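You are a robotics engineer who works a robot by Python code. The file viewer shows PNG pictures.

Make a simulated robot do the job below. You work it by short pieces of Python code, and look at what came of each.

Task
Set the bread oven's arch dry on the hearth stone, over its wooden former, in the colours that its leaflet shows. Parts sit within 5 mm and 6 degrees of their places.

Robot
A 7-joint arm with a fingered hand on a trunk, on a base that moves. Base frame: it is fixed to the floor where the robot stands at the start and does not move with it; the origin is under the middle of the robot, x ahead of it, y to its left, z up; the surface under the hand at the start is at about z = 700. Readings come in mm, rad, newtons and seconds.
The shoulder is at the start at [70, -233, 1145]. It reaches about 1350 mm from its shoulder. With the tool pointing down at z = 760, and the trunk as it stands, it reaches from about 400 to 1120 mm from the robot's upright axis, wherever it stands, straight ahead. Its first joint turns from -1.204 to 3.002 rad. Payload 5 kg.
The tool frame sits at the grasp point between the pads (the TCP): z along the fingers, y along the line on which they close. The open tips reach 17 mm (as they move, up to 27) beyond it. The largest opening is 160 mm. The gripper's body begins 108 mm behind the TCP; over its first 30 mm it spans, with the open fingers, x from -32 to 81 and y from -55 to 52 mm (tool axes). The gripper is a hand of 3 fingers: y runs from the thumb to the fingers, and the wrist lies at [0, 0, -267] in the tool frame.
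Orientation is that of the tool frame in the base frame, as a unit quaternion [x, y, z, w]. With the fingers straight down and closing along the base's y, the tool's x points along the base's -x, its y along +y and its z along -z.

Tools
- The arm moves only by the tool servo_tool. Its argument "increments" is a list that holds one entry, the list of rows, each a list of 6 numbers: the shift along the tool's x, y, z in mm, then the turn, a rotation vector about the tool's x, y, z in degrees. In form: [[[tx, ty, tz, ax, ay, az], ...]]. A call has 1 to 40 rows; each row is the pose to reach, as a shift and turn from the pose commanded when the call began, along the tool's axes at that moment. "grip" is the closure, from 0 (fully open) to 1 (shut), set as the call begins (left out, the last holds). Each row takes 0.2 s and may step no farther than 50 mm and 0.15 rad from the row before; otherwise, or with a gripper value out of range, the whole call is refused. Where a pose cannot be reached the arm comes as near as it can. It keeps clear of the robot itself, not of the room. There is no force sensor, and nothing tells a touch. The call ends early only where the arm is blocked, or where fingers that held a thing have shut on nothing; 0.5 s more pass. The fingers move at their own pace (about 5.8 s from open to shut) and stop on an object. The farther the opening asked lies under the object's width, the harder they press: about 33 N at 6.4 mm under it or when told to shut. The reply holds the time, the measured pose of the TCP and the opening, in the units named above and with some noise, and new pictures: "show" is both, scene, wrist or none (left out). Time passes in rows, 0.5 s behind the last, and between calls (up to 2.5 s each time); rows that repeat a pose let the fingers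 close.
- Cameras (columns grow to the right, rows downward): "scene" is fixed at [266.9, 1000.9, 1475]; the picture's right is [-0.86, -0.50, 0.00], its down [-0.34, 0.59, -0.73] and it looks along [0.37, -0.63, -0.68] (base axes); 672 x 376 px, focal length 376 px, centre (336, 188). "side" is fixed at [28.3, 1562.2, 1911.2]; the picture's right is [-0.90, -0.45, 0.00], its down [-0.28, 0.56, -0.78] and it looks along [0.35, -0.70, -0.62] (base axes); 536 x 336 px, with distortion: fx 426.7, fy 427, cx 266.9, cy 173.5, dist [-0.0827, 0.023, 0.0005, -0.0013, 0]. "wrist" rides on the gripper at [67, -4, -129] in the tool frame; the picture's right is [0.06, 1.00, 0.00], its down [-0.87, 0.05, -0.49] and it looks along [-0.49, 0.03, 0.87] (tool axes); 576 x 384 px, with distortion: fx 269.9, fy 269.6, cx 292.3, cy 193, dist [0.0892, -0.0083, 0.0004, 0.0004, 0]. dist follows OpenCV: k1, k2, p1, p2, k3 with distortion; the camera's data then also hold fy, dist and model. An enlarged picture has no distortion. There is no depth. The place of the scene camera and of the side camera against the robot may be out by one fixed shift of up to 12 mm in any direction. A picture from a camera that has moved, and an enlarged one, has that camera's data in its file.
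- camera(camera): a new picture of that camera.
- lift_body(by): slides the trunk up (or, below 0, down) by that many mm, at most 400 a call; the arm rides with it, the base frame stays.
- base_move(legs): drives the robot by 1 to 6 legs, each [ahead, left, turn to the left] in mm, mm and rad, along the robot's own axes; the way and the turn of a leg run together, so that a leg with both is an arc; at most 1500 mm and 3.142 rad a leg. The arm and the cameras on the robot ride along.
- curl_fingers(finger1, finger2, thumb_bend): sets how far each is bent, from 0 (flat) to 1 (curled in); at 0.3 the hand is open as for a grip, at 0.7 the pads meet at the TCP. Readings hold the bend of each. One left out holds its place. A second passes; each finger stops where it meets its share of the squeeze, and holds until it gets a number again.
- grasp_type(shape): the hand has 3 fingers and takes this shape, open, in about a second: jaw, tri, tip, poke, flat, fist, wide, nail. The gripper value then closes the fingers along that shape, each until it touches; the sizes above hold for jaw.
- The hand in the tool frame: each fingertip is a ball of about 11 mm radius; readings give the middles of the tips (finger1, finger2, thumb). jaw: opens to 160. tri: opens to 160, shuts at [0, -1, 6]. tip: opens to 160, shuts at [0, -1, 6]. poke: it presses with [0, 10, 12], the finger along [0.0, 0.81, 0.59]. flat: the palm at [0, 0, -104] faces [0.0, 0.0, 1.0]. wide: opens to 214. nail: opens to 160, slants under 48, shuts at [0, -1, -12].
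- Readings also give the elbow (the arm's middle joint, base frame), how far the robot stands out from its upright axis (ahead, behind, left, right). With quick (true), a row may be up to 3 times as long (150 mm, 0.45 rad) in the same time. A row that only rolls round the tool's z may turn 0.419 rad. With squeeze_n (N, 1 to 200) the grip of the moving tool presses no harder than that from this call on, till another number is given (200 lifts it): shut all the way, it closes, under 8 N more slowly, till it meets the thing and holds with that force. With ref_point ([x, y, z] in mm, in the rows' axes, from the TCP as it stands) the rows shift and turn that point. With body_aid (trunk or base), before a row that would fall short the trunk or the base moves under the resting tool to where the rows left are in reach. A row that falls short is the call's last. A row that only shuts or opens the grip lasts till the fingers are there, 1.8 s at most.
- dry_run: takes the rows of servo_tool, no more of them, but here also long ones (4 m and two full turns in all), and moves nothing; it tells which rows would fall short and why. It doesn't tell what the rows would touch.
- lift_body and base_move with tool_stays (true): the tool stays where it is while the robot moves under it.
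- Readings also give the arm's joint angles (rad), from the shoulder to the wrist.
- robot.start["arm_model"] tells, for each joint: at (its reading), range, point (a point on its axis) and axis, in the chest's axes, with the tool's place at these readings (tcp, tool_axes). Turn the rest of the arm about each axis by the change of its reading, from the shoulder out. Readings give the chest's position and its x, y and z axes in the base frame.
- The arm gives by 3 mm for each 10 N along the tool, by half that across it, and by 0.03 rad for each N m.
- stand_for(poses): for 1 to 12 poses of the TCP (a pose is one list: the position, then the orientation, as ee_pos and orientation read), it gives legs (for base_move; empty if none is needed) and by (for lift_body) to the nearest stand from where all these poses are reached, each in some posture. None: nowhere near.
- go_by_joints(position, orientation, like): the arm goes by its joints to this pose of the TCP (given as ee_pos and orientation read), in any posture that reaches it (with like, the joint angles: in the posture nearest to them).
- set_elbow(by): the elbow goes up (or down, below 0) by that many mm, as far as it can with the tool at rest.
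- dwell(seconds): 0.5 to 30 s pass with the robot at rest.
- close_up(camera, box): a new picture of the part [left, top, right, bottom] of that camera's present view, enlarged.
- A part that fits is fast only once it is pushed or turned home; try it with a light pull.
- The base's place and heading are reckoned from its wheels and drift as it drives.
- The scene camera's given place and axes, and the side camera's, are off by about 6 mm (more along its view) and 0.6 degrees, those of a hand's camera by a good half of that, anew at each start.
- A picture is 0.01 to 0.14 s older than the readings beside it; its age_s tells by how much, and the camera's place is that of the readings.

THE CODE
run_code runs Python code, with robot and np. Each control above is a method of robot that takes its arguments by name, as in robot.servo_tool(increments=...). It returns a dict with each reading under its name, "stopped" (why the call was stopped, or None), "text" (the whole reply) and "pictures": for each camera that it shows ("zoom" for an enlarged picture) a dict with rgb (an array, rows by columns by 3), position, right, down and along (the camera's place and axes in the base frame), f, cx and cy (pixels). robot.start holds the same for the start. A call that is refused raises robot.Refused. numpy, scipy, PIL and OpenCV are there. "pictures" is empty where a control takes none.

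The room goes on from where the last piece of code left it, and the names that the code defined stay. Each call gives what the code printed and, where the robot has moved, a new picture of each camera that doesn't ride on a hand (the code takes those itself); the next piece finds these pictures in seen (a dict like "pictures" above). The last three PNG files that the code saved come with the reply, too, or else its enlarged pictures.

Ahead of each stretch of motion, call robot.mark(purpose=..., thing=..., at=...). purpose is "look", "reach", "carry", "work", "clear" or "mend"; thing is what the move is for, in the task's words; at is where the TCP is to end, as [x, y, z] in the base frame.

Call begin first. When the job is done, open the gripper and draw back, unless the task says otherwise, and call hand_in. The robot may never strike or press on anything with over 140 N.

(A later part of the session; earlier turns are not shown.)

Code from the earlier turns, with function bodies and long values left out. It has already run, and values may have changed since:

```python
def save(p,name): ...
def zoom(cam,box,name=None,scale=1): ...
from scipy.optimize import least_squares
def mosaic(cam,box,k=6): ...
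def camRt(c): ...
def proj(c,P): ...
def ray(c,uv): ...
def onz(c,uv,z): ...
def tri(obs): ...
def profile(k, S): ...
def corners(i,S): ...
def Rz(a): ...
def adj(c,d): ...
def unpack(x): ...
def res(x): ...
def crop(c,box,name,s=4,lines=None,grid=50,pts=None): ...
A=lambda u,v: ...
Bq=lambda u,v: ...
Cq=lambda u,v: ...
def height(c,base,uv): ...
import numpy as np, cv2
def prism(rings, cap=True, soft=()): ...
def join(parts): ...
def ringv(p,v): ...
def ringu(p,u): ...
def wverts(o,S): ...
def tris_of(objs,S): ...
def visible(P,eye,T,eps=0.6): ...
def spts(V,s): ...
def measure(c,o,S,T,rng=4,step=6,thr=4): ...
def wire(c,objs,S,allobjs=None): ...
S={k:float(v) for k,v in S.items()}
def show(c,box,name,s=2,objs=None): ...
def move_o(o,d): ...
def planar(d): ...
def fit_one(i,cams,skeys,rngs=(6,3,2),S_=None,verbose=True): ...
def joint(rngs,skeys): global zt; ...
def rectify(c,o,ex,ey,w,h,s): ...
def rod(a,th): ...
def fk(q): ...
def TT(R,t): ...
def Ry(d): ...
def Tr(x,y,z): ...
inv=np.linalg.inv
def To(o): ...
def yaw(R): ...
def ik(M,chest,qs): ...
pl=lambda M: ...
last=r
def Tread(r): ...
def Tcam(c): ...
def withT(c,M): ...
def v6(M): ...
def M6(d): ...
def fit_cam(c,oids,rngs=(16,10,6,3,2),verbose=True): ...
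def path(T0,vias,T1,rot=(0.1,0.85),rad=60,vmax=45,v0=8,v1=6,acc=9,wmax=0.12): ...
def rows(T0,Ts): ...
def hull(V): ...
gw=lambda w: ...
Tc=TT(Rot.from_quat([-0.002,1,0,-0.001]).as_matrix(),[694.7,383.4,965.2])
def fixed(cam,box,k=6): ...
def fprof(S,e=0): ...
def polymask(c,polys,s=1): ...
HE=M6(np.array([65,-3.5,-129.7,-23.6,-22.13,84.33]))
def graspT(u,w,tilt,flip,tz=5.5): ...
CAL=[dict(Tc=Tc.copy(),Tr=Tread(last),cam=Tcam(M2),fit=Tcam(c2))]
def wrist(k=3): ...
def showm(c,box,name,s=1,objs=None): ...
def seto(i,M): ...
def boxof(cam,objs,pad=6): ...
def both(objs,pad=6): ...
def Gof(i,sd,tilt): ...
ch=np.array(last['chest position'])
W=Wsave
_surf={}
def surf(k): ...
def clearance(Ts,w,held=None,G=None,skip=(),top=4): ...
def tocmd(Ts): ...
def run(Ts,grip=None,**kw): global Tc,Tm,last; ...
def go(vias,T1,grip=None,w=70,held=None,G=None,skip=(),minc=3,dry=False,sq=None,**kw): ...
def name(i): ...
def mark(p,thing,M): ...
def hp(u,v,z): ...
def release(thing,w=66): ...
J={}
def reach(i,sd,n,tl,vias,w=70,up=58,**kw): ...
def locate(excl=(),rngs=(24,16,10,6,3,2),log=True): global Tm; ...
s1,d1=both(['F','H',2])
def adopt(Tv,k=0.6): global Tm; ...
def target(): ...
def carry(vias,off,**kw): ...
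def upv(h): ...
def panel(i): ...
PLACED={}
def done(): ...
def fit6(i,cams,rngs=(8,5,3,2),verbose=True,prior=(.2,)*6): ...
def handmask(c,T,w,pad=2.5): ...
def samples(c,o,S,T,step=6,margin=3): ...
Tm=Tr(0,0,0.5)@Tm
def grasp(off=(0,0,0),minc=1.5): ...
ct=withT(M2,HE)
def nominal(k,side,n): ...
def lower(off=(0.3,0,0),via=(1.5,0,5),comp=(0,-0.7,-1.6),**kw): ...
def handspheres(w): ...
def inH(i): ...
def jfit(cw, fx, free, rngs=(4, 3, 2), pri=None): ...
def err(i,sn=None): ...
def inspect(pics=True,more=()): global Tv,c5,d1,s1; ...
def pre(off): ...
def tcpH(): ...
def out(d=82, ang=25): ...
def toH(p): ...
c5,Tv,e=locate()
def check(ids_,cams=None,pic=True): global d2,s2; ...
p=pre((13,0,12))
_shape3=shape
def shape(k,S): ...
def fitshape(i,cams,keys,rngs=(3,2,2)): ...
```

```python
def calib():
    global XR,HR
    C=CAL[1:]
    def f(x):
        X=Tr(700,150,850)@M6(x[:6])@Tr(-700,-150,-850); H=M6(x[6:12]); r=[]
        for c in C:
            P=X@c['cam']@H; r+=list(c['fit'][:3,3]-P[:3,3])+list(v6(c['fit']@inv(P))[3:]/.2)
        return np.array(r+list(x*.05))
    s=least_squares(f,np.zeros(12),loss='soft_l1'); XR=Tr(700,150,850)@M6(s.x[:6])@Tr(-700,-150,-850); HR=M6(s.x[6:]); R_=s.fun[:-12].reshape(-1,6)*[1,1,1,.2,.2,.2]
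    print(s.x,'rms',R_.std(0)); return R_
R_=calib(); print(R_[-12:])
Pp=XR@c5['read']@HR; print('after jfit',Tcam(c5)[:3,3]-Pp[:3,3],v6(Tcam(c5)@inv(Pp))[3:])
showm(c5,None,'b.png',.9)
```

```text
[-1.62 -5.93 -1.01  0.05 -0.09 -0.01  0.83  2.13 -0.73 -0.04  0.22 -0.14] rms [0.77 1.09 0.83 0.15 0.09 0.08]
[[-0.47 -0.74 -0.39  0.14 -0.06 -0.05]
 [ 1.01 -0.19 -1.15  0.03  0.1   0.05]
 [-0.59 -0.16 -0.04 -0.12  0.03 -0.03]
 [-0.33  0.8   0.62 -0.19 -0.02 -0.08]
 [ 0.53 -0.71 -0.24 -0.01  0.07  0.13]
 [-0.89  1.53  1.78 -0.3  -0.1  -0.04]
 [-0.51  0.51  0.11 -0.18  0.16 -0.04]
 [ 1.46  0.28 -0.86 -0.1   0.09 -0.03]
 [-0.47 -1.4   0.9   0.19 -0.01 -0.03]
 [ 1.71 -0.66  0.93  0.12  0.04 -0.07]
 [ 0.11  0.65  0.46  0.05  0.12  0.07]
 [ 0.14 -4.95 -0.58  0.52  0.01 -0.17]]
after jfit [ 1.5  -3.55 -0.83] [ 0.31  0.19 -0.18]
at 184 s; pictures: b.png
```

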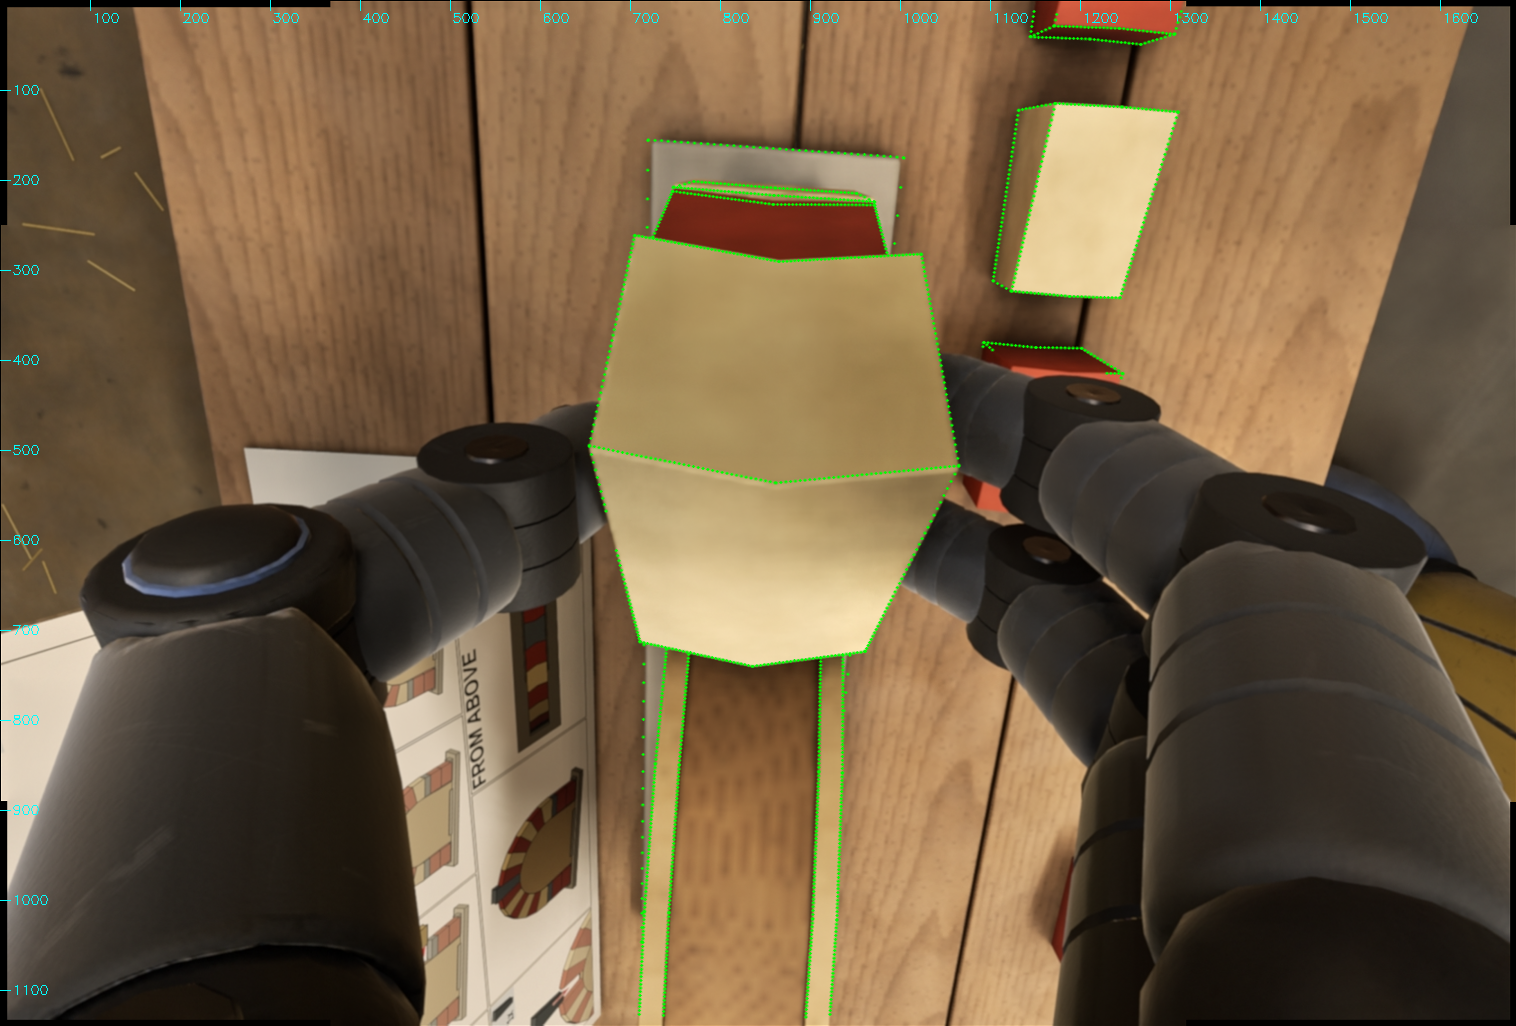

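```python
CAL.pop(); R_=calib(); S.update(a=13.9,r=137.3,LW=80.5,hb=5.2); _surf.pop('W',None)
PW=np.array([5,5,5,35,35,35.])
def campri(c):
    P=c['prior']; A=Tcam(c); return np.tile(np.r_[A[:3,3]-P[:3,3],v6(A@inv(P))[3:]]*PW/20,400)
def wrist(k=3):
    M=mosaic('wrist',[0,0,576,384],k); P=XR@Tcam(M)@HR; c=handmask(withT(M,P),P@inv(HE),last['gripper_width']); c['read']=Tcam(M); c['prior']=P; return c
def fit_cam(c,oids,rngs=(10,6,3,2),verbose=True):
    T=tris_of(W.values(),S); c0=c
    for rng in rngs:
        Ms=[(wverts(W[i],S),measure(c,W[i],S,T,rng)) for i in oids]
        P=np.concatenate([spts(V,m[0]) for V,m in Ms]);uv,n,w=[np.concatenate([m[j] for V,m in Ms]) for j in (1,2,3)]
        def f(d): cc=adj(c,d); return np.r_[((proj(cc,P)-uv)*n).sum(1)*w,campri(cc)*.6]
        s=least_squares(f,np.zeros(6),loss='cauchy',f_scale=max(0.5,rng/4)); c=adj(c,s.x)
    if verbose: print('cam n',len(P),'mad',np.median(np.abs(s.fun[:len(P)])).round(2),'vs reading',c['position']-c0['position'],v6(Tcam(c)@inv(Tcam(c0)))[3:])
    return c
def locate(excl=(),rngs=(10,6,3,2),log=True):
    c=wrist(); c5=fit_cam(c,[i for i in W if i not in excl],rngs); Tv=Tcam(c5)@inv(HE); e=v6(inv(Tm)@Tv)
    print('tool err',e,'cmd-vis',Tc[:3,3]-Tv[:3,3]); return c5,Tv,e
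def jfit(cw,fx,free,rngs=(4,3,2),pri=None):
    Mi={i:To(W[i]) for i in free}; pri=pri or {}
    for rng in rngs:
        T=tris_of(W.values(),S); Mw={i:measure(cw,W[i],S,T,rng*1.5) for i in W}; Mf={i:[measure(c,W[i],S,T,rng,step=4) for c in fx] for i in free}
        st_=[i for i in W if i not in free]; P=np.concatenate([spts(wverts(W[i],S),Mw[i][0]) for i in st_]); uv0,n0,w0=[np.concatenate([Mw[i][j] for i in st_]) for j in (1,2,3)]
        V0={i:shape(W[i]['k'],S)[0] for i in free}; M0={i:To(W[i]) for i in free}
        def f(x):
            c=adj(cw,x[:6]); r=[((proj(c,P)-uv0)*n0).sum(1)*w0*.4,campri(c)*.4]
            for j,i in enumerate(free):
                A=M0[i]@M6(x[6+6*j:]); V=V0[i]@A[:3,:3].T+A[:3,3]
                for cc,k,(s,uv,n,w) in zip([c]+fx,[.5,1,1],[Mw[i]]+Mf[i]):
                    if len(s): r.append(((proj(cc,spts(V,s))-uv)*n).sum(1)*w*k)
                r.append(np.tile(v6(inv(Mi[i])@A)*np.array(pri.get(i,(1,1,1,2,2,2)))/10,100))
            return np.concatenate(r)
        s=least_squares(f,np.zeros(6+6*len(free)),loss='cauchy',f_scale=max(0.5,rng/4),max_nfev=25); cw=adj(cw,s.x[:6])
        for j,i in enumerate(free): seto(i,M0[i]@M6(s.x[6+6*j:]))
    print('jfit vs reading',cw['position']-cw['prior'][:3,3])
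    return cw
F0=To(W['H'])@nominal('F',1,0)@M6(np.array([0.3,0.6,0,-0.05,0,-0.17]))
def inspect(pics=True,more=()):
    global s1,d1,c5,Tv
    i=J['i']; seto('F',F0); c5,Tv,e=locate(excl=(i,),rngs=(6,3,2)); Tt=target()
    seto(i,Tv@inv(J['G'])); print('pred',v6(inv(Tt)@To(W[i])))
    prev=[j for j in PLACED if W[j]['k']=='W' and PLACED[j]==(J['sd'],J['n']-1)]+list(more)
    s1,d1=both([i,'F',*prev],6)
    fit6(i,[s1,d1,c5],(10,6,4)); c5=jfit(c5,[s1,d1],[i,'F']+prev,(3,2),{i:(.2,)*6,'F':(3,3,6,20,20,10)}); Tv=Tcam(c5)@inv(HE)
    print('HELD',v6(inv(Tt)@To(W[i])),' F',err('F'),[(j,err(j)) for j in prev])
    if pics: panel(i)
def setn(i,d): seto(i,To(W['H'])@nominal(W[i]['k'],*PLACED[i])@M6(np.array(d,float)))
setn(9,[1.6,.8,0,-.4,0,-.1]); setn(12,[1,1.2,.2,-.3,0,0]); setn(13,[1.1,.4,.4,0,0,.1]); setn(10,[.7,-1,.4,0,0,0]); setn(2,[-.7,-.2,0,0,0,-.7]); setn(18,[.3,0,0,0,0,-.3]); setn(17,[.5,.3,0,0,0,-.3])
inspect()
```

```text
[-1.68 -5.86 -1.31  0.05 -0.09 -0.01  0.77  2.26 -1.02 -0.04  0.23 -0.15] rms [0.78 0.72 0.83 0.12 0.09 0.08]
cam n 684 mad 0.32 vs reading [ 0.26 -0.98  0.78] [-0.02 -0.05 -0.08]
tool err [-0.05 -0.47 -0.84  0.47  0.14  0.03] cmd-vis [ 2.08  5.08 -2.45]
pred [13.27  0.72 12.81  0.44 -0.14 -0.16]
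fit 6 n [148, 102, 379] mad 0.28 sd [0.03 0.03 0.03 0.05 0.02 0.03]
jfit vs reading [ 0.37 -0.59  0.58]
HELD [13.42  0.01 13.77  0.93 -0.05 -0.29]  F [ 0.32  0.66  0.01 -0.05  0.01 -0.18] [(12, array([ 0.81,  1.11,  0.95, -0.57, -0.04,  0.07]))]
at 184 s; pictures: a.png
```

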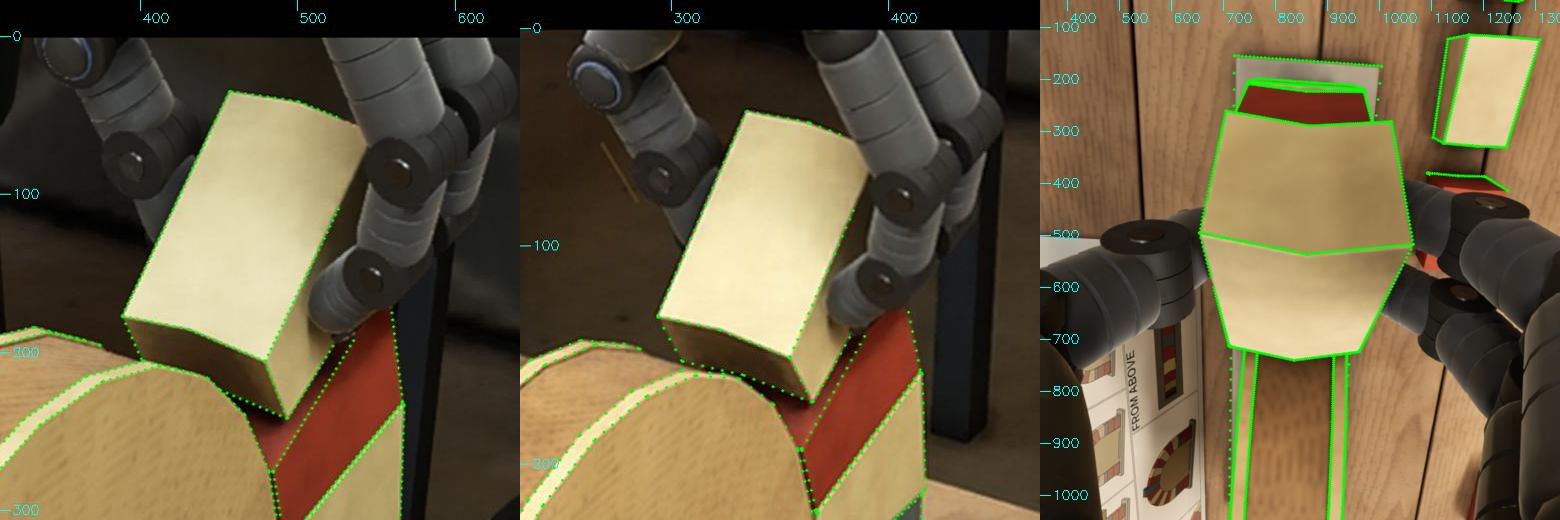

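```python
lower(off=(0.6,-0.2,-0.2),via=(3,-0.2,3.5),comp=(0,0,-1.8)); inspect()
```

```text
clear [('p', 12, -2.0, 4), ('p', 'F', -1.3, 4), ('h', 12, 7.8, 4)]
t 185.6 rows 5 pos [726.6, -20.1, 956.0] read-cmd [-0.2  1.   3.8] [ 0.18 -0.35 -0.19] w 48.6 q [ 1.78  0.96 -2.15  1.73 -1.29 -0.07 -0.72] cz 1434.6
cam n 672 mad 0.33 vs reading [0.91 0.38 1.52] [-0.25 -0.02  0.01]
tool err [-0.04  0.5  -3.55  0.15 -0.03  0.32] cmd-vis [ 2.45  4.05 -5.7 ]
pred [ 0.74 -0.6   1.63  0.05  0.03 -0.35]
fit 6 n [103, 65, 379] mad 0.33 sd [0.03 0.04 0.04 0.06 0.02 0.04]
jfit vs reading [ 0.87 -0.07  0.74]
HELD [ 0.6  -0.74  0.97  0.08  0.36 -0.19]  F [ 0.48  0.78  0.05 -0.04  0.01 -0.18] [(12, array([ 0.85,  0.16,  0.74, -0.37,  0.24,  0.04]))]
at 186 s; pictures: scene, side, a.png
```

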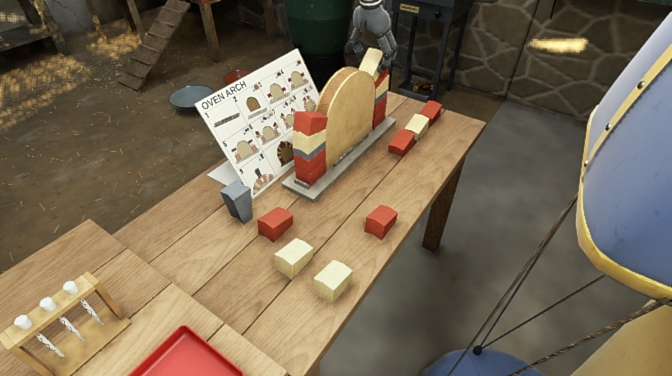

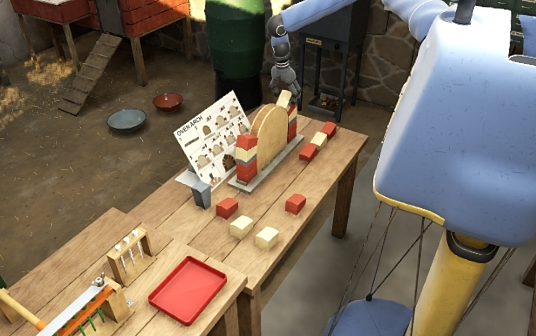

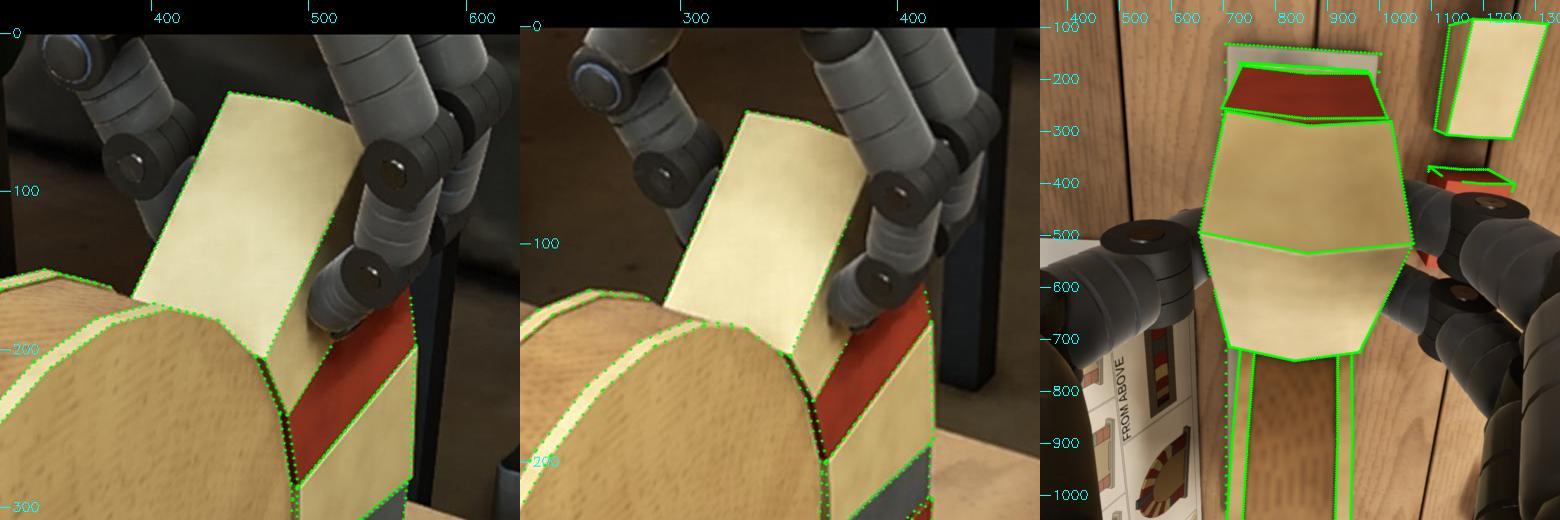

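```python
Tm=Tr(0,0,1.2)@Tm
o=out(85,35); oh=toH(o); done()
u,v=inH(14)
reach(14,1,2,11,[o,hp(oh[0]+40,175,oh[2]-10),hp(u-25,v+5,140)],rad=[45,80,60],rot=(0.25,0.85),vmax=45)
c5,Tv,e=locate(); showm(c5,None,'b.png',.45); check([12,6],pic=False)
```

```text
t 186.7 rows 1 pos [727.2, -19.4, 954.7] read-cmd [0.4 1.7 2.5] [ 0.11 -0.1  -0.21] w 67.6 q [ 1.78  0.96 -2.15  1.73 -1.29 -0.07 -0.72] cz 1434.5
clear [('h', 6, 6.5, 1), ('h', 12, 22.4, 0), ('h', 14, 23.6, 22)]
t 192.3 rows 23 pos [635.7, 589.2, 787.0] read-cmd [1.5 0.9 2.1] [0.16 0.12 0.16] w 70.1 q [ 1.49 -0.01 -2.12  1.58 -1.21 -0.07  0.12] cz 1437.3
cam n 508 mad 0.24 vs reading [ 0.22 -1.03 -2.06] [-0.02  0.07 -0.03]
tool err [-0.62 -1.03  0.1  -0.26 -0.2  -0.16] cmd-vis [ 0.98  4.31 -3.2 ]
fit 12 n [58, 38] mad 0.05 sd [0.61 0.37 0.55 0.35 0.22 0.15]
  placed 12 [ 0.75  0.35  0.86 -0.44  0.18  0.1 ]
fit 6 n [157, 103] mad 0.07 sd [0.43 0.33 0.57 0.15 0.21 0.14]
  placed 6 [ 0.23 -0.48  1.34  0.13  0.27 -0.02]
at 192 s; pictures: scene, side, b.png
```

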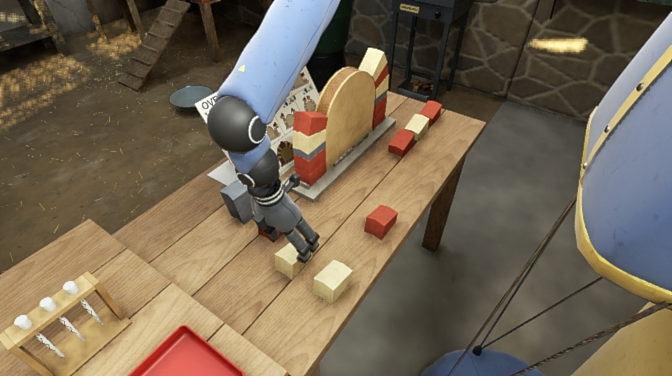

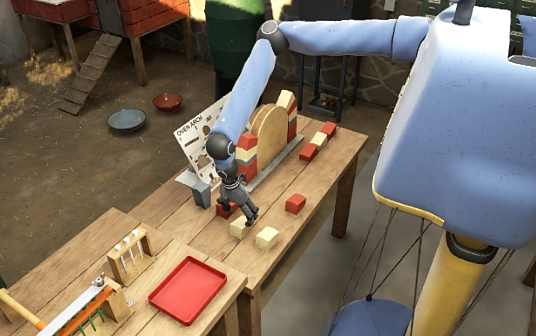

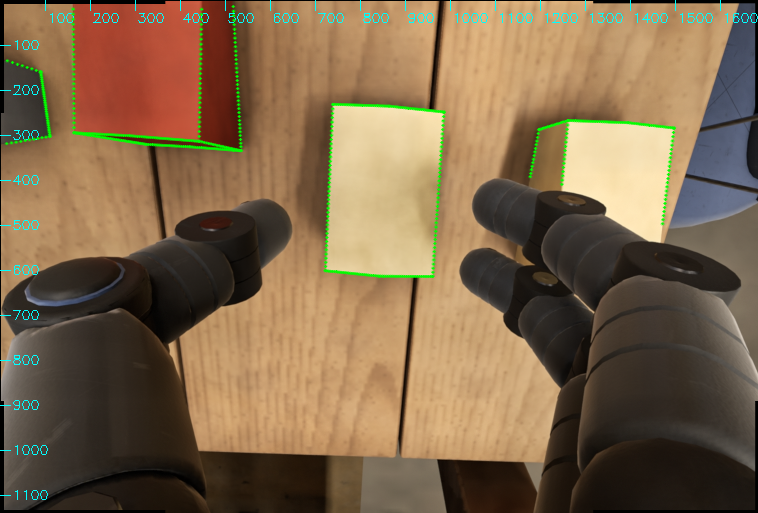

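```python
adopt(Tv); grasp()
p=pre((14,0,12))
carry([upv(150),hp(p[0]+45,12,p[2]+48)],(14,0,12),rad=[75,45],rot=(0.15,0.75),vmax=36)
inspect()
```

```text
clear [('h', 14, 8.1, 2), ('h', 'table', 10.4, 4), ('h', 15, 11.3, 4)]
t 193.7 rows 5 pos [633.4, 588.1, 727.8] read-cmd [0.3 0.3 0.7] [0.29 0.29 0.23] w 70.1 q [ 1.41 -0.02 -2.16  1.49 -1.17 -0.11  0.07] cz 1437.4
t 195.2 rows 1 pos [633.7, 588.0, 727.6] read-cmd [0.6 0.2 0.5] [0.29 0.29 0.23] w 49.2 q [ 1.41 -0.02 -2.16  1.49 -1.17 -0.11  0.07] cz 1437.3
[[14.9, 34.1, 6.1], [-14.8, 34.4, 6.6], [0.0, -35.8, 3.9]]
clear [('p', 'table', 9.5, 0), ('p', 10, 11.8, 17), ('p', 'F', 13.8, 17)]
t 199.9 rows 18 pos [754.1, 288.0, 973.5] read-cmd [1.8 1.2 2.4] [0.23 0.08 0.16] w 48.7 q [ 1.7   0.81 -2.02  1.84 -0.94  0.12 -0.45] cz 1436.4
cam n 366 mad 0.31 vs reading [ 0.53 -0.95  0.73] [-0.04  0.03 -0.01]
tool err [ 0.89  0.34  0.85 -0.02 -0.2   0.2 ] cmd-vis [ 1.37  4.88 -2.13]
pred [13.07  0.35 11.31 -0.01 -0.2  -0.2 ]
fit 14 n [152, 92, 234] mad 0.28 sd [0.06 0.07 0.03 0.11 0.09 0.04]
jfit vs reading [ 0.48 -0.41  0.7 ]
HELD [14.77 -0.06 12.55 -0.78 -0.39  0.02]  F [ 0.39  0.69 -0.02 -0.05  0.01 -0.2 ] [(10, array([ 1.53, -0.57,  1.03,  0.91, -0.08,  0.33]))]
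at 200 s; pictures: scene, side, a.png
```

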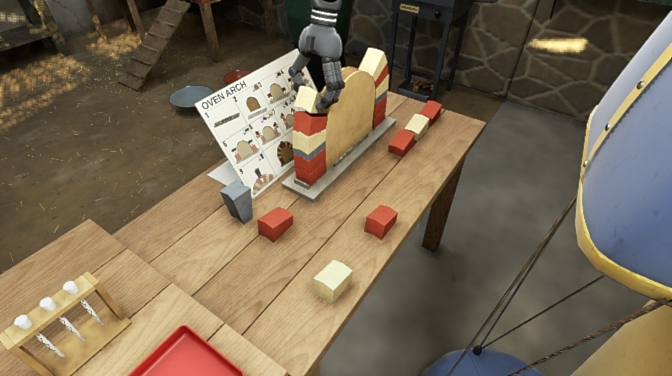

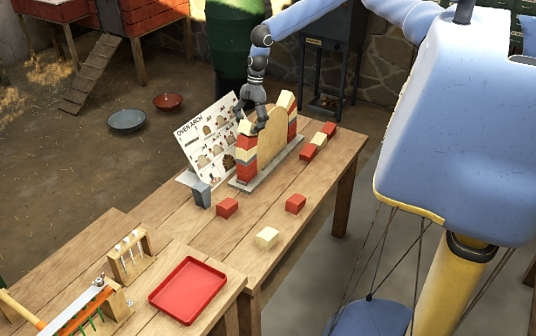

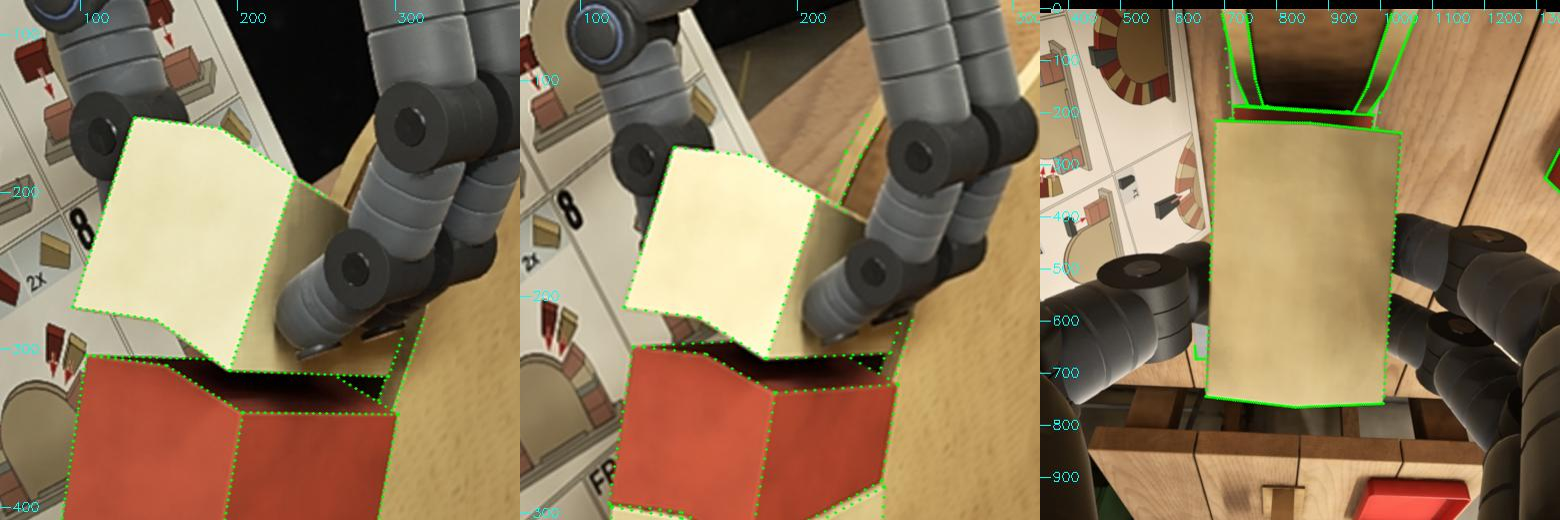

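```python
lower(off=(0.9,0,0.2),via=(3,0,3.5),comp=(0,-0.7,-1.8)); inspect()
for tl,w_,dy in [(16,92,12),(16,96,15),(20,92,12)]:
    Tg=To(W[16])@Gof(16,1,tl)@Tr(0,dy,0); q,e,m=ik(Tg,ch,np.array(last['joint angles']))
    print(tl,w_,dy,[(x[0][1],x[1]) for x in clearance([Tr(0,0,z)@Tg for z in (70,60,50,40,25,10,0)],w_,top=4)],m.min())
```

```text
clear [('p', 'F', -2.1, 4), ('p', 10, -1.5, 4), ('h', 10, 9.7, 4)]
t 201.4 rows 5 pos [753.4, 281.7, 955.6] read-cmd [1.4 1.9 3.6] [0.35 0.04 0.24] w 48.7 q [ 1.68  0.8  -2.03  1.81 -0.94  0.13 -0.48] cz 1435.4
cam n 340 mad 0.28 vs reading [-0.49  0.35  0.1 ] [-0.01  0.04  0.  ]
tool err [-1.11  0.36 -2.7  -0.14 -0.07 -0.06] cmd-vis [ 1.8   4.01 -5.03]
pred [ 1.1   0.33  1.36  0.15 -0.07  0.03]
fit 14 n [148, 90, 238] mad 0.24 sd [0.07 0.07 0.04 0.11 0.1  0.05]
jfit vs reading [-0.44  0.61 -0.12]
HELD [ 1.43  0.63  1.07  0.38 -0.01  0.04]  F [ 0.33  0.65 -0.04 -0.04  0.01 -0.19] [(10, array([ 1.74, -0.38,  0.8 ,  1.05, -0.29,  0.49]))]
16 92 12 [('K', 3.6), (16, 7.1), ('table', 9.1), ('leaflet', 75.0)] 0.24406854337069284
16 96 15 [(16, 6.1), ('K', 6.3), ('table', 9.1), ('leaflet', 75.8)] 0.24457551056009308
20 92 12 [('K', 3.8), (16, 7.1), ('table', 8.1), ('leaflet', 75.0)] 0.2089204628629877
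at 201 s; pictures: scene, side, a.png
```

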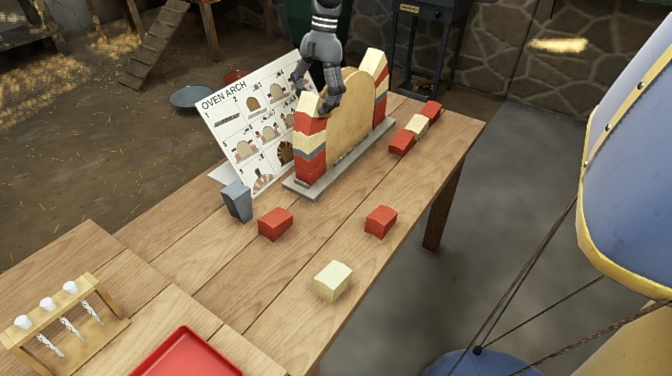

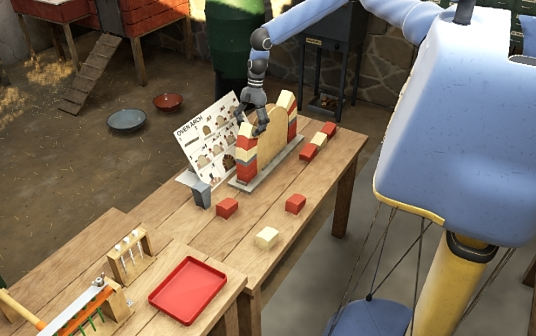

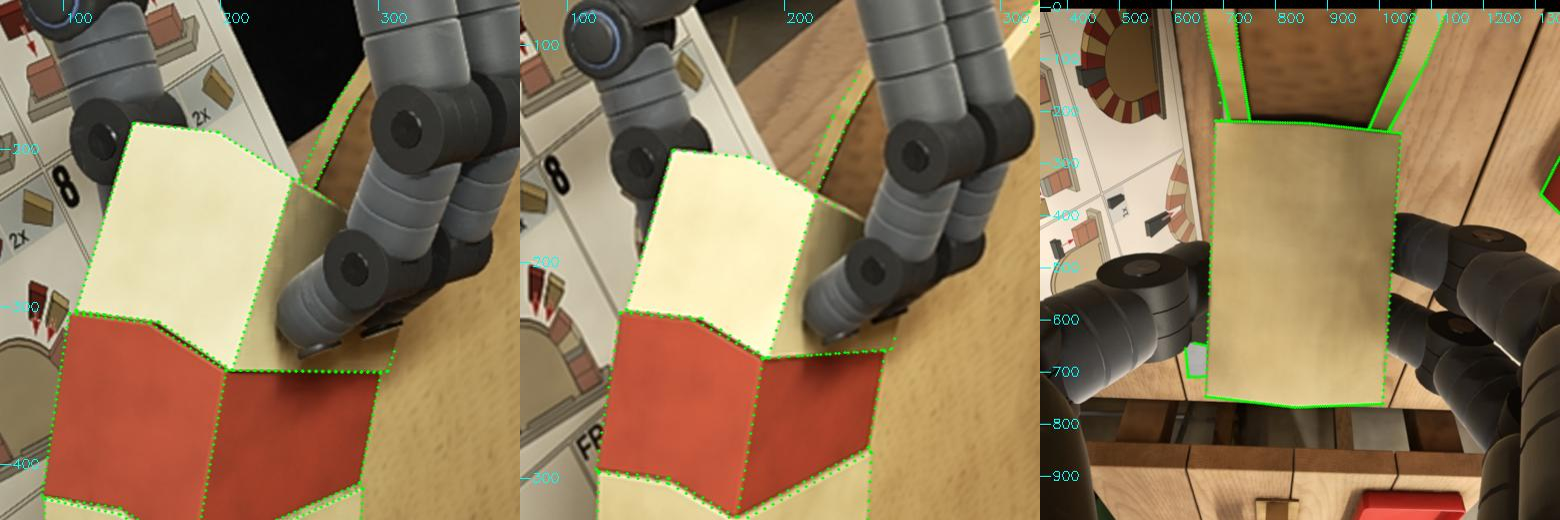

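```python
def reach(i,sd,n,tl,vias,w=70,up=58,dy=0,**kw):
    J.clear(); J.update(i=i,sd=sd,n=n,tl=tl,G0=Gof(i,sd,tl)@Tr(0,dy,0),w=w); Tg=To(W[i])@J['G0']
    if not kw.get('dry'): mark('reach',name(i),Tg)
    return go(vias,Tr(0,0,up)@Tg,grip=gw(w),w=w,**kw)
Tm=Tr(0,0,1.2)@Tm
o=out(85,35); oh=toH(o); done()
u,v=inH(16)
reach(16,1,3,16,[o,hp(u-15,v+22,oh[2]-15)],w=98,dy=16,rad=[45,90],rot=(0.25,0.85),vmax=36)
c5,Tv,e=locate(); showm(c5,None,'b.png',.45); check([10,14],pic=False)
```

```text
t 202.5 rows 1 pos [754.0, 280.6, 954.1] read-cmd [2.  0.8 2.1] [0.18 0.06 0.16] w 67.9 q [ 1.68  0.8  -2.03  1.81 -0.94  0.13 -0.48] cz 1436.8
clear [('h', 'K', 13.0, 16), ('h', 14, 21.9, 0), ('h', 16, 28.1, 16)]
t 206.4 rows 17 pos [721.6, 524.7, 785.2] read-cmd [-0.7  2.5  0.3] [0.1  0.07 0.25] w 96.6 q [ 1.52 -0.01 -2.22  1.41 -1.21  0.04 -0.04] cz 1435.9
cam n 267 mad 0.41 vs reading [ 0.27 -1.71  0.06] [-0.16 -0.02  0.02]
tool err [-1.76  1.54  1.61  0.07  0.31 -0.19] cmd-vis [ 2.92  2.95 -1.28]
fit 10 n [170, 107] mad 0.27 sd [0.63 0.41 0.31 0.23 0.17 0.12]
  placed 10 [ 1.85 -0.21  0.85  1.18 -0.37  0.48]
fit 14 n [194, 118] mad 0.24 sd [0.69 0.45 0.12 0.18 0.1  0.21]
  placed 14 [1.32 0.64 1.24 0.28 0.11 0.07]
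at 206 s; pictures: scene, side, b.png
```

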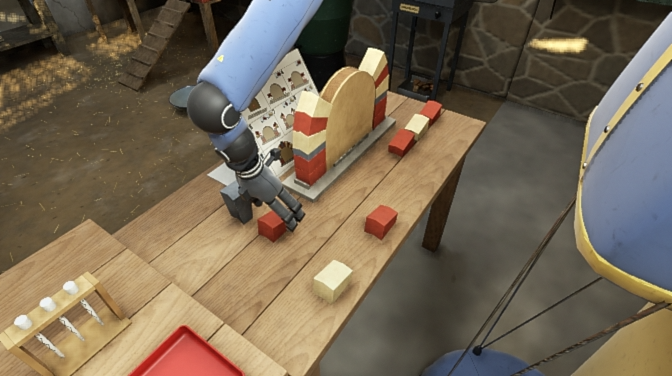

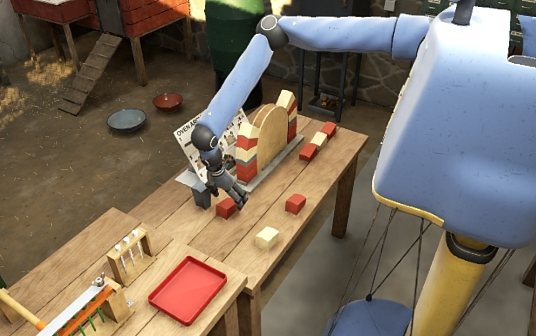

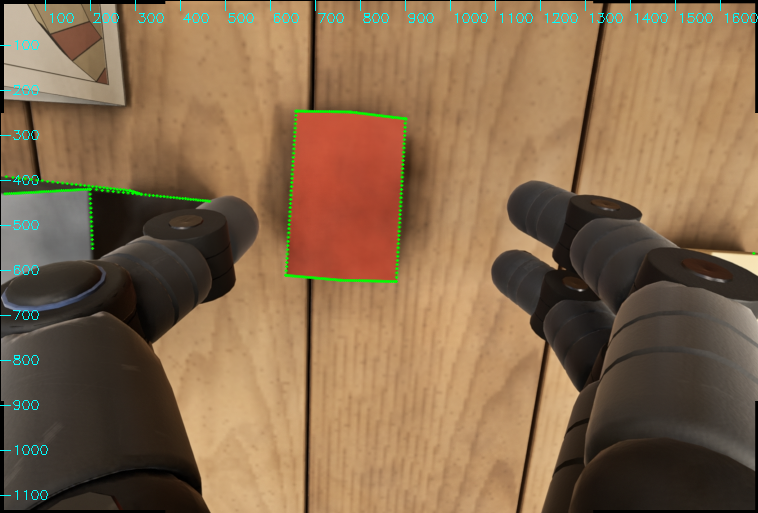

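```python
t_,d_=ray(ct,np.array([54,285])/.45); kn=t_+d_*(15-t_[0])/d_[0]; print('thumb knuckle',kn); assert kn[1]>-76
adopt(Tv); J['w']=96.6; i=16; Tg=To(W[i])@J['G0']@Tr(0,-0.7,0)
go([Tg[:3,3]+[0,0,44]],Tg,w=J['w'],minc=2,rad=10,vmax=12,v0=6,v1=4,acc=5,rot=(0,0.35))
r=run([Tm],1); print(np.array(r['fingertips']).tolist(),r['bend'])
c5,Tv,e=locate(excl=(16,)); showm(c5,None,'b.png',.6); _=zoom('scene',[205,170,330,250],'a.png',1.5)
```

```text
thumb knuckle [ 15.   -73.2  -61.11]
clear [('h', 16, 6.1, 3), ('h', 'K', 6.6, 3), ('h', 'table', 9.1, 5)]
t 207.8 rows 6 pos [723.2, 521.6, 729.8] read-cmd [-1.2  0.9  0.9] [-0.09  0.16 -0.21] w 96.6 q [ 1.45 -0.03 -2.24  1.32 -1.18  0.01 -0.07] cz 1436.0
t 211.5 rows 1 pos [723.2, 521.6, 729.7] read-cmd [-1.2  0.9  0.8] [-0.01  0.08 -0.2 ] w 47.2 q [ 1.45 -0.02 -2.24  1.32 -1.18  0.01 -0.07] cz 1436.0
[[15.1, 17.8, 6.1], [-14.8, 19.4, 6.0], [-0.1, -50.9, 5.3]] [0.66, 0.66, 0.5]
cam n 50 mad 0.39 vs reading [-0.69 -0.98  0.21] [-0.04  0.08 -0.04]
tool err [ 1.92 -0.66 -0.42 -0.29  0.09  0.29] cmd-vis [ 2.42  4.73 -2.22]
at 212 s; pictures: scene, side, b.png, a.png
```

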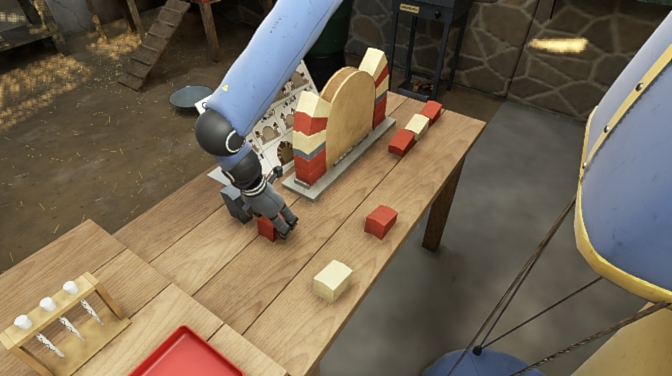

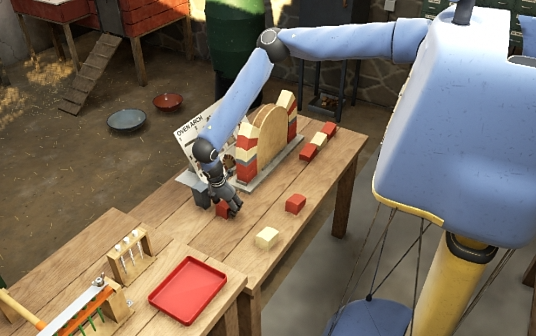

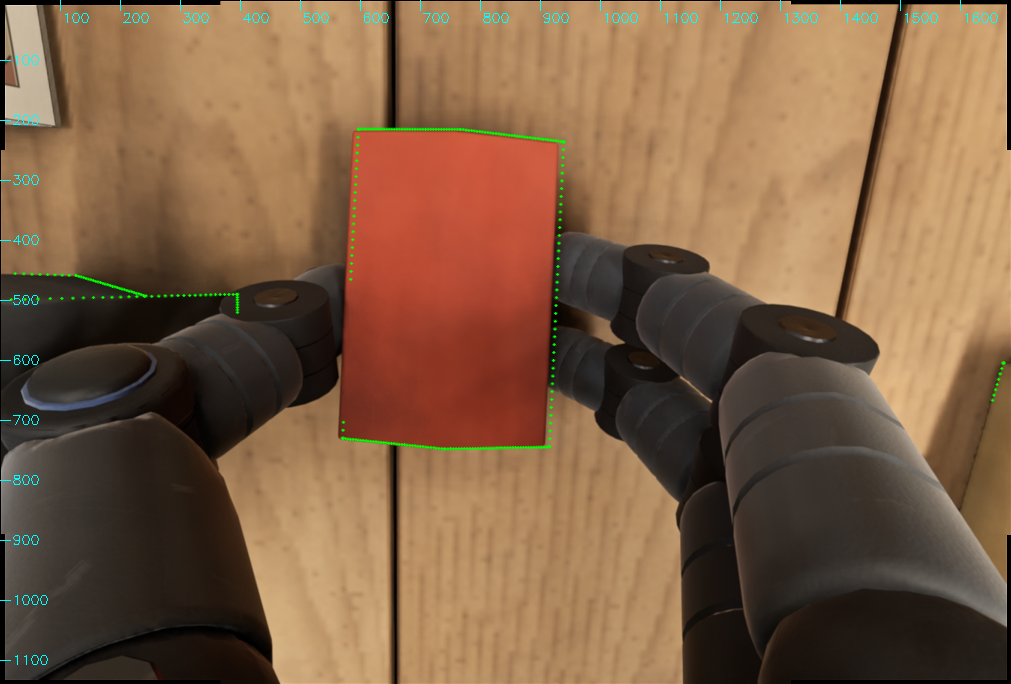

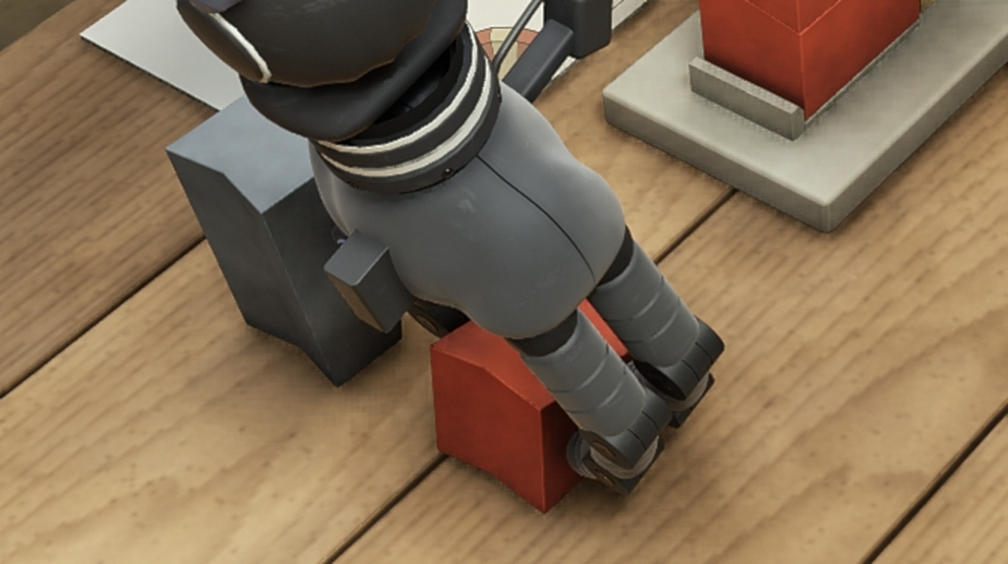

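```python
ASYM=-15.5
def handspheres(w):
    out_=[]
    for x,s in ((15,1),(-15,1),(0,-1)):
        ww=w+2*s*ASYM; yt=ww/2+11
        kn=yt*.55+41 if s>0 else np.interp(ww,[40,70,80,110,160],[64,70.6,72,74,69])
        K=np.array([[x,s*yt-1,5.5],[x,s*(yt+(14 if s>0 else 8)),-16],[x,s*kn,-57],[x,s*42,-104]])
        for a,b,r0,r1 in zip(K[:-1],K[1:],(11,14,16),(13,15,16)):
            for t in np.linspace(0,1,5): out_.append([*(a+(b-a)*t),r0+(r1-r0)*t])
    for y in (-22,0,22):
        for z in (-138,-165,-200): out_.append([0,y,z,37])
    out_+=[[72,-4,-138,24],[50,0,-140,15],[-40,0,-165,18],[0,0,-240,45],[0,0,-280,55]]
    return np.array(out_,float)
adopt(Tv); J['G']=inv(To(W[16]))@Tm@Tr(0,0.8,0)
p=pre((16,0,12))
carry([upv(160)+[-25,0,0],hp(p[0]+60,20,p[2]+48)],(16,0,12),rad=[75,50],rot=(0.2,0.75),vmax=34)
inspect()
```

```text
clear [('p', 14, 2.2, 13), ('h', 'K', 8.0, 0), ('p', 'table', 9.4, 0)]
Traceback (most recent call last):
  File "code75", line 17, in <module>
    carry([upv(160)+[-25,0,0],hp(p[0]+60,20,p[2]+48)],(16,0,12),rad=[75,50],rot=(0.2,0.75),vmax=34)
    ~~~~~^^^^^^^^^^^^^^^^^^^^^^^^^^^^^^^^^^^^^^^^^^^^^^^^^^^^^^^^^^^^^^^^^^^^^^^^^^^^^^^^^^^^^^^^^^
  File "code34", line 14, in carry
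    a=dict(held=i,G=G,w=50,vmax=38,v0=6,v1=5,acc=7); a.update(kw); r=go(vias,T1,**a)
                                                                     ~~^^^^^^^^^^^^^
  File "code32", line 18, in go
    assert cl[0][1]>=minc,'clearance'
           ^^^^^^^^^^^^^^
AssertionError: clearance
at 212 s; pictures: scene, side
```

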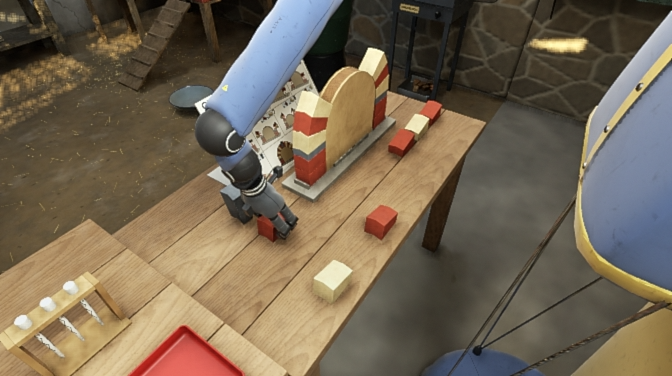

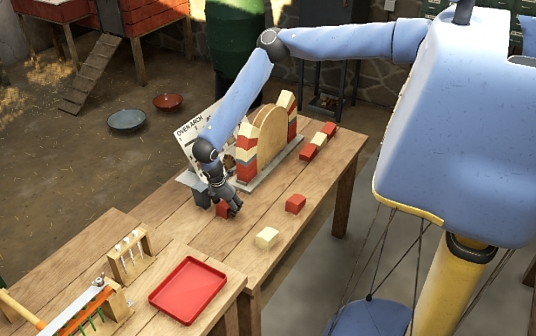

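```python
def loc(off): return (target()@Tr(*off)@J['G'])[:3,3]
carry([upv(160)+[-25,0,0],loc((112,8,42))],(16,0,12),rad=[75,55],rot=(0.2,0.72),vmax=34)
inspect()
```

```text
clear [('h', 'K', 8.1, 0), ('p', 'table', 9.6, 0), ('p', 14, 11.1, 18)]
t 215.7 rows 19 pos [734.5, 254.5, 1007.6] read-cmd [-0.7  1.5  0.5] [0.01 0.26 0.14] w 46.4 q [ 1.75  0.95 -2.04  1.89 -0.85  0.23 -0.52] cz 1435.4
cam n 337 mad 0.33 vs reading [0.13 0.37 1.12] [ 0.07 -0.03  0.  ]
tool err [ 0.43  0.85 -1.16 -0.1  -0.07  0.1 ] cmd-vis [ 3.34  5.54 -3.08]
pred [15.91  0.89 13.21  0.07 -0.07 -0.12]
fit 16 n [196, 115, 226] mad 0.3 sd [0.05 0.06 0.04 0.1  0.07 0.04]
jfit vs reading [0.39 1.02 0.7 ]
HELD [15.97  0.02 11.78 -0.61  0.68  0.24]  F [ 0.33  0.7  -0.17 -0.02  0.   -0.22] [(14, array([0.99, 0.19, 1.1 , 0.08, 0.24, 0.22]))]
at 216 s; pictures: scene, side, a.png
```

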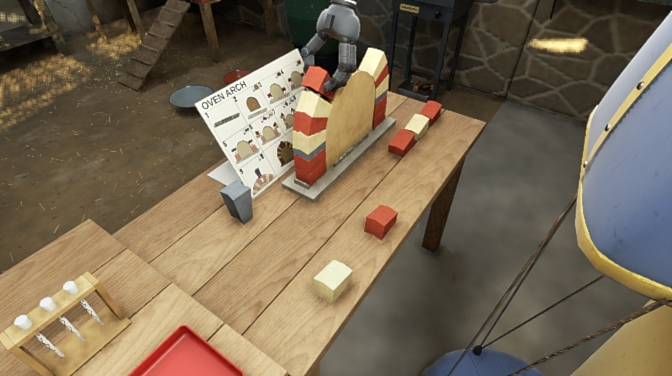

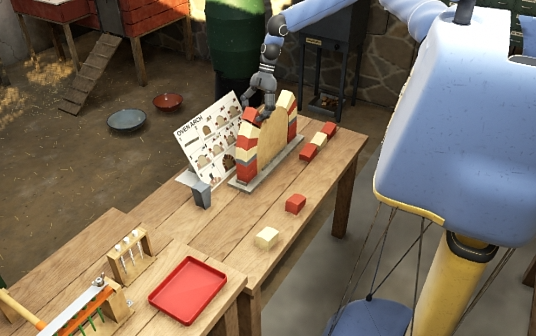

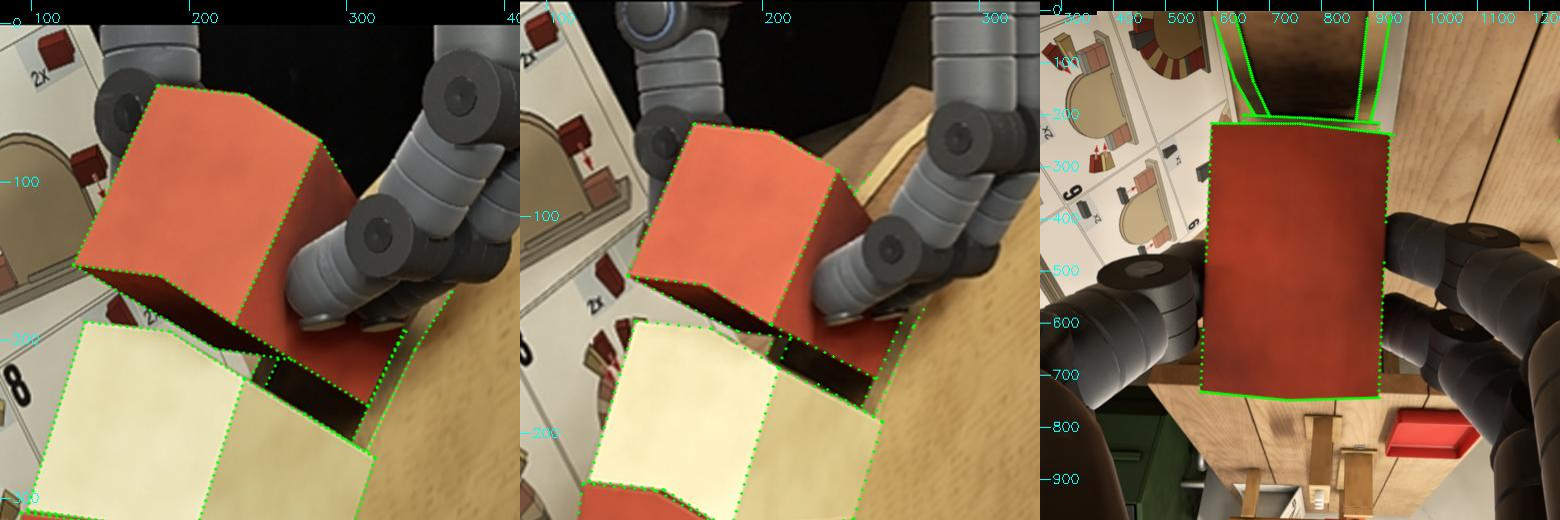

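```python
lower(off=(1.0,0.2,0.1),via=(4,0.2,2.5),comp=(0,-0.7,-1.8)); inspect(); print(last['bend'],last['fingertips'])
```

```text
clear [('p', 'F', -2.2, 4), ('p', 14, -1.1, 4), ('h', 14, 11.6, 4)]
t 216.9 rows 5 pos [734.5, 250.8, 990.9] read-cmd [-0.5  2.3  4.2] [ 0.09 -0.16 -0.12] w 46.4 q [ 1.72  0.95 -2.04  1.87 -0.83  0.23 -0.54] cz 1435.5
cam n 319 mad 0.28 vs reading [ 0.34 -0.39  0.45] [-0.01  0.03  0.05]
tool err [-1.75 -0.25 -1.9   0.58 -0.03 -0.02] cmd-vis [ 2.9   4.21 -5.09]
pred [ 1.54 -0.47  0.74 -0.56 -0.03  0.17]
fit 16 n [138, 83, 227] mad 0.39 sd [0.07 0.07 0.04 0.12 0.11 0.05]
jfit vs reading [ 0.32 -0.12  0.34]
HELD [ 1.72 -0.42  0.6  -0.61  0.26  0.16]  F [ 0.49  0.8  -0.02 -0.02  0.01 -0.2 ] [(14, array([ 1.13,  0.12,  0.85, -0.19,  0.16,  0.29]))]
[0.66, 0.66, 0.5] [[15.1, 17.8, 6.1], [-15.2, 17.4, 6.6], [-0.1, -50.9, 5.3]]
at 217 s; pictures: scene, side, a.png
```

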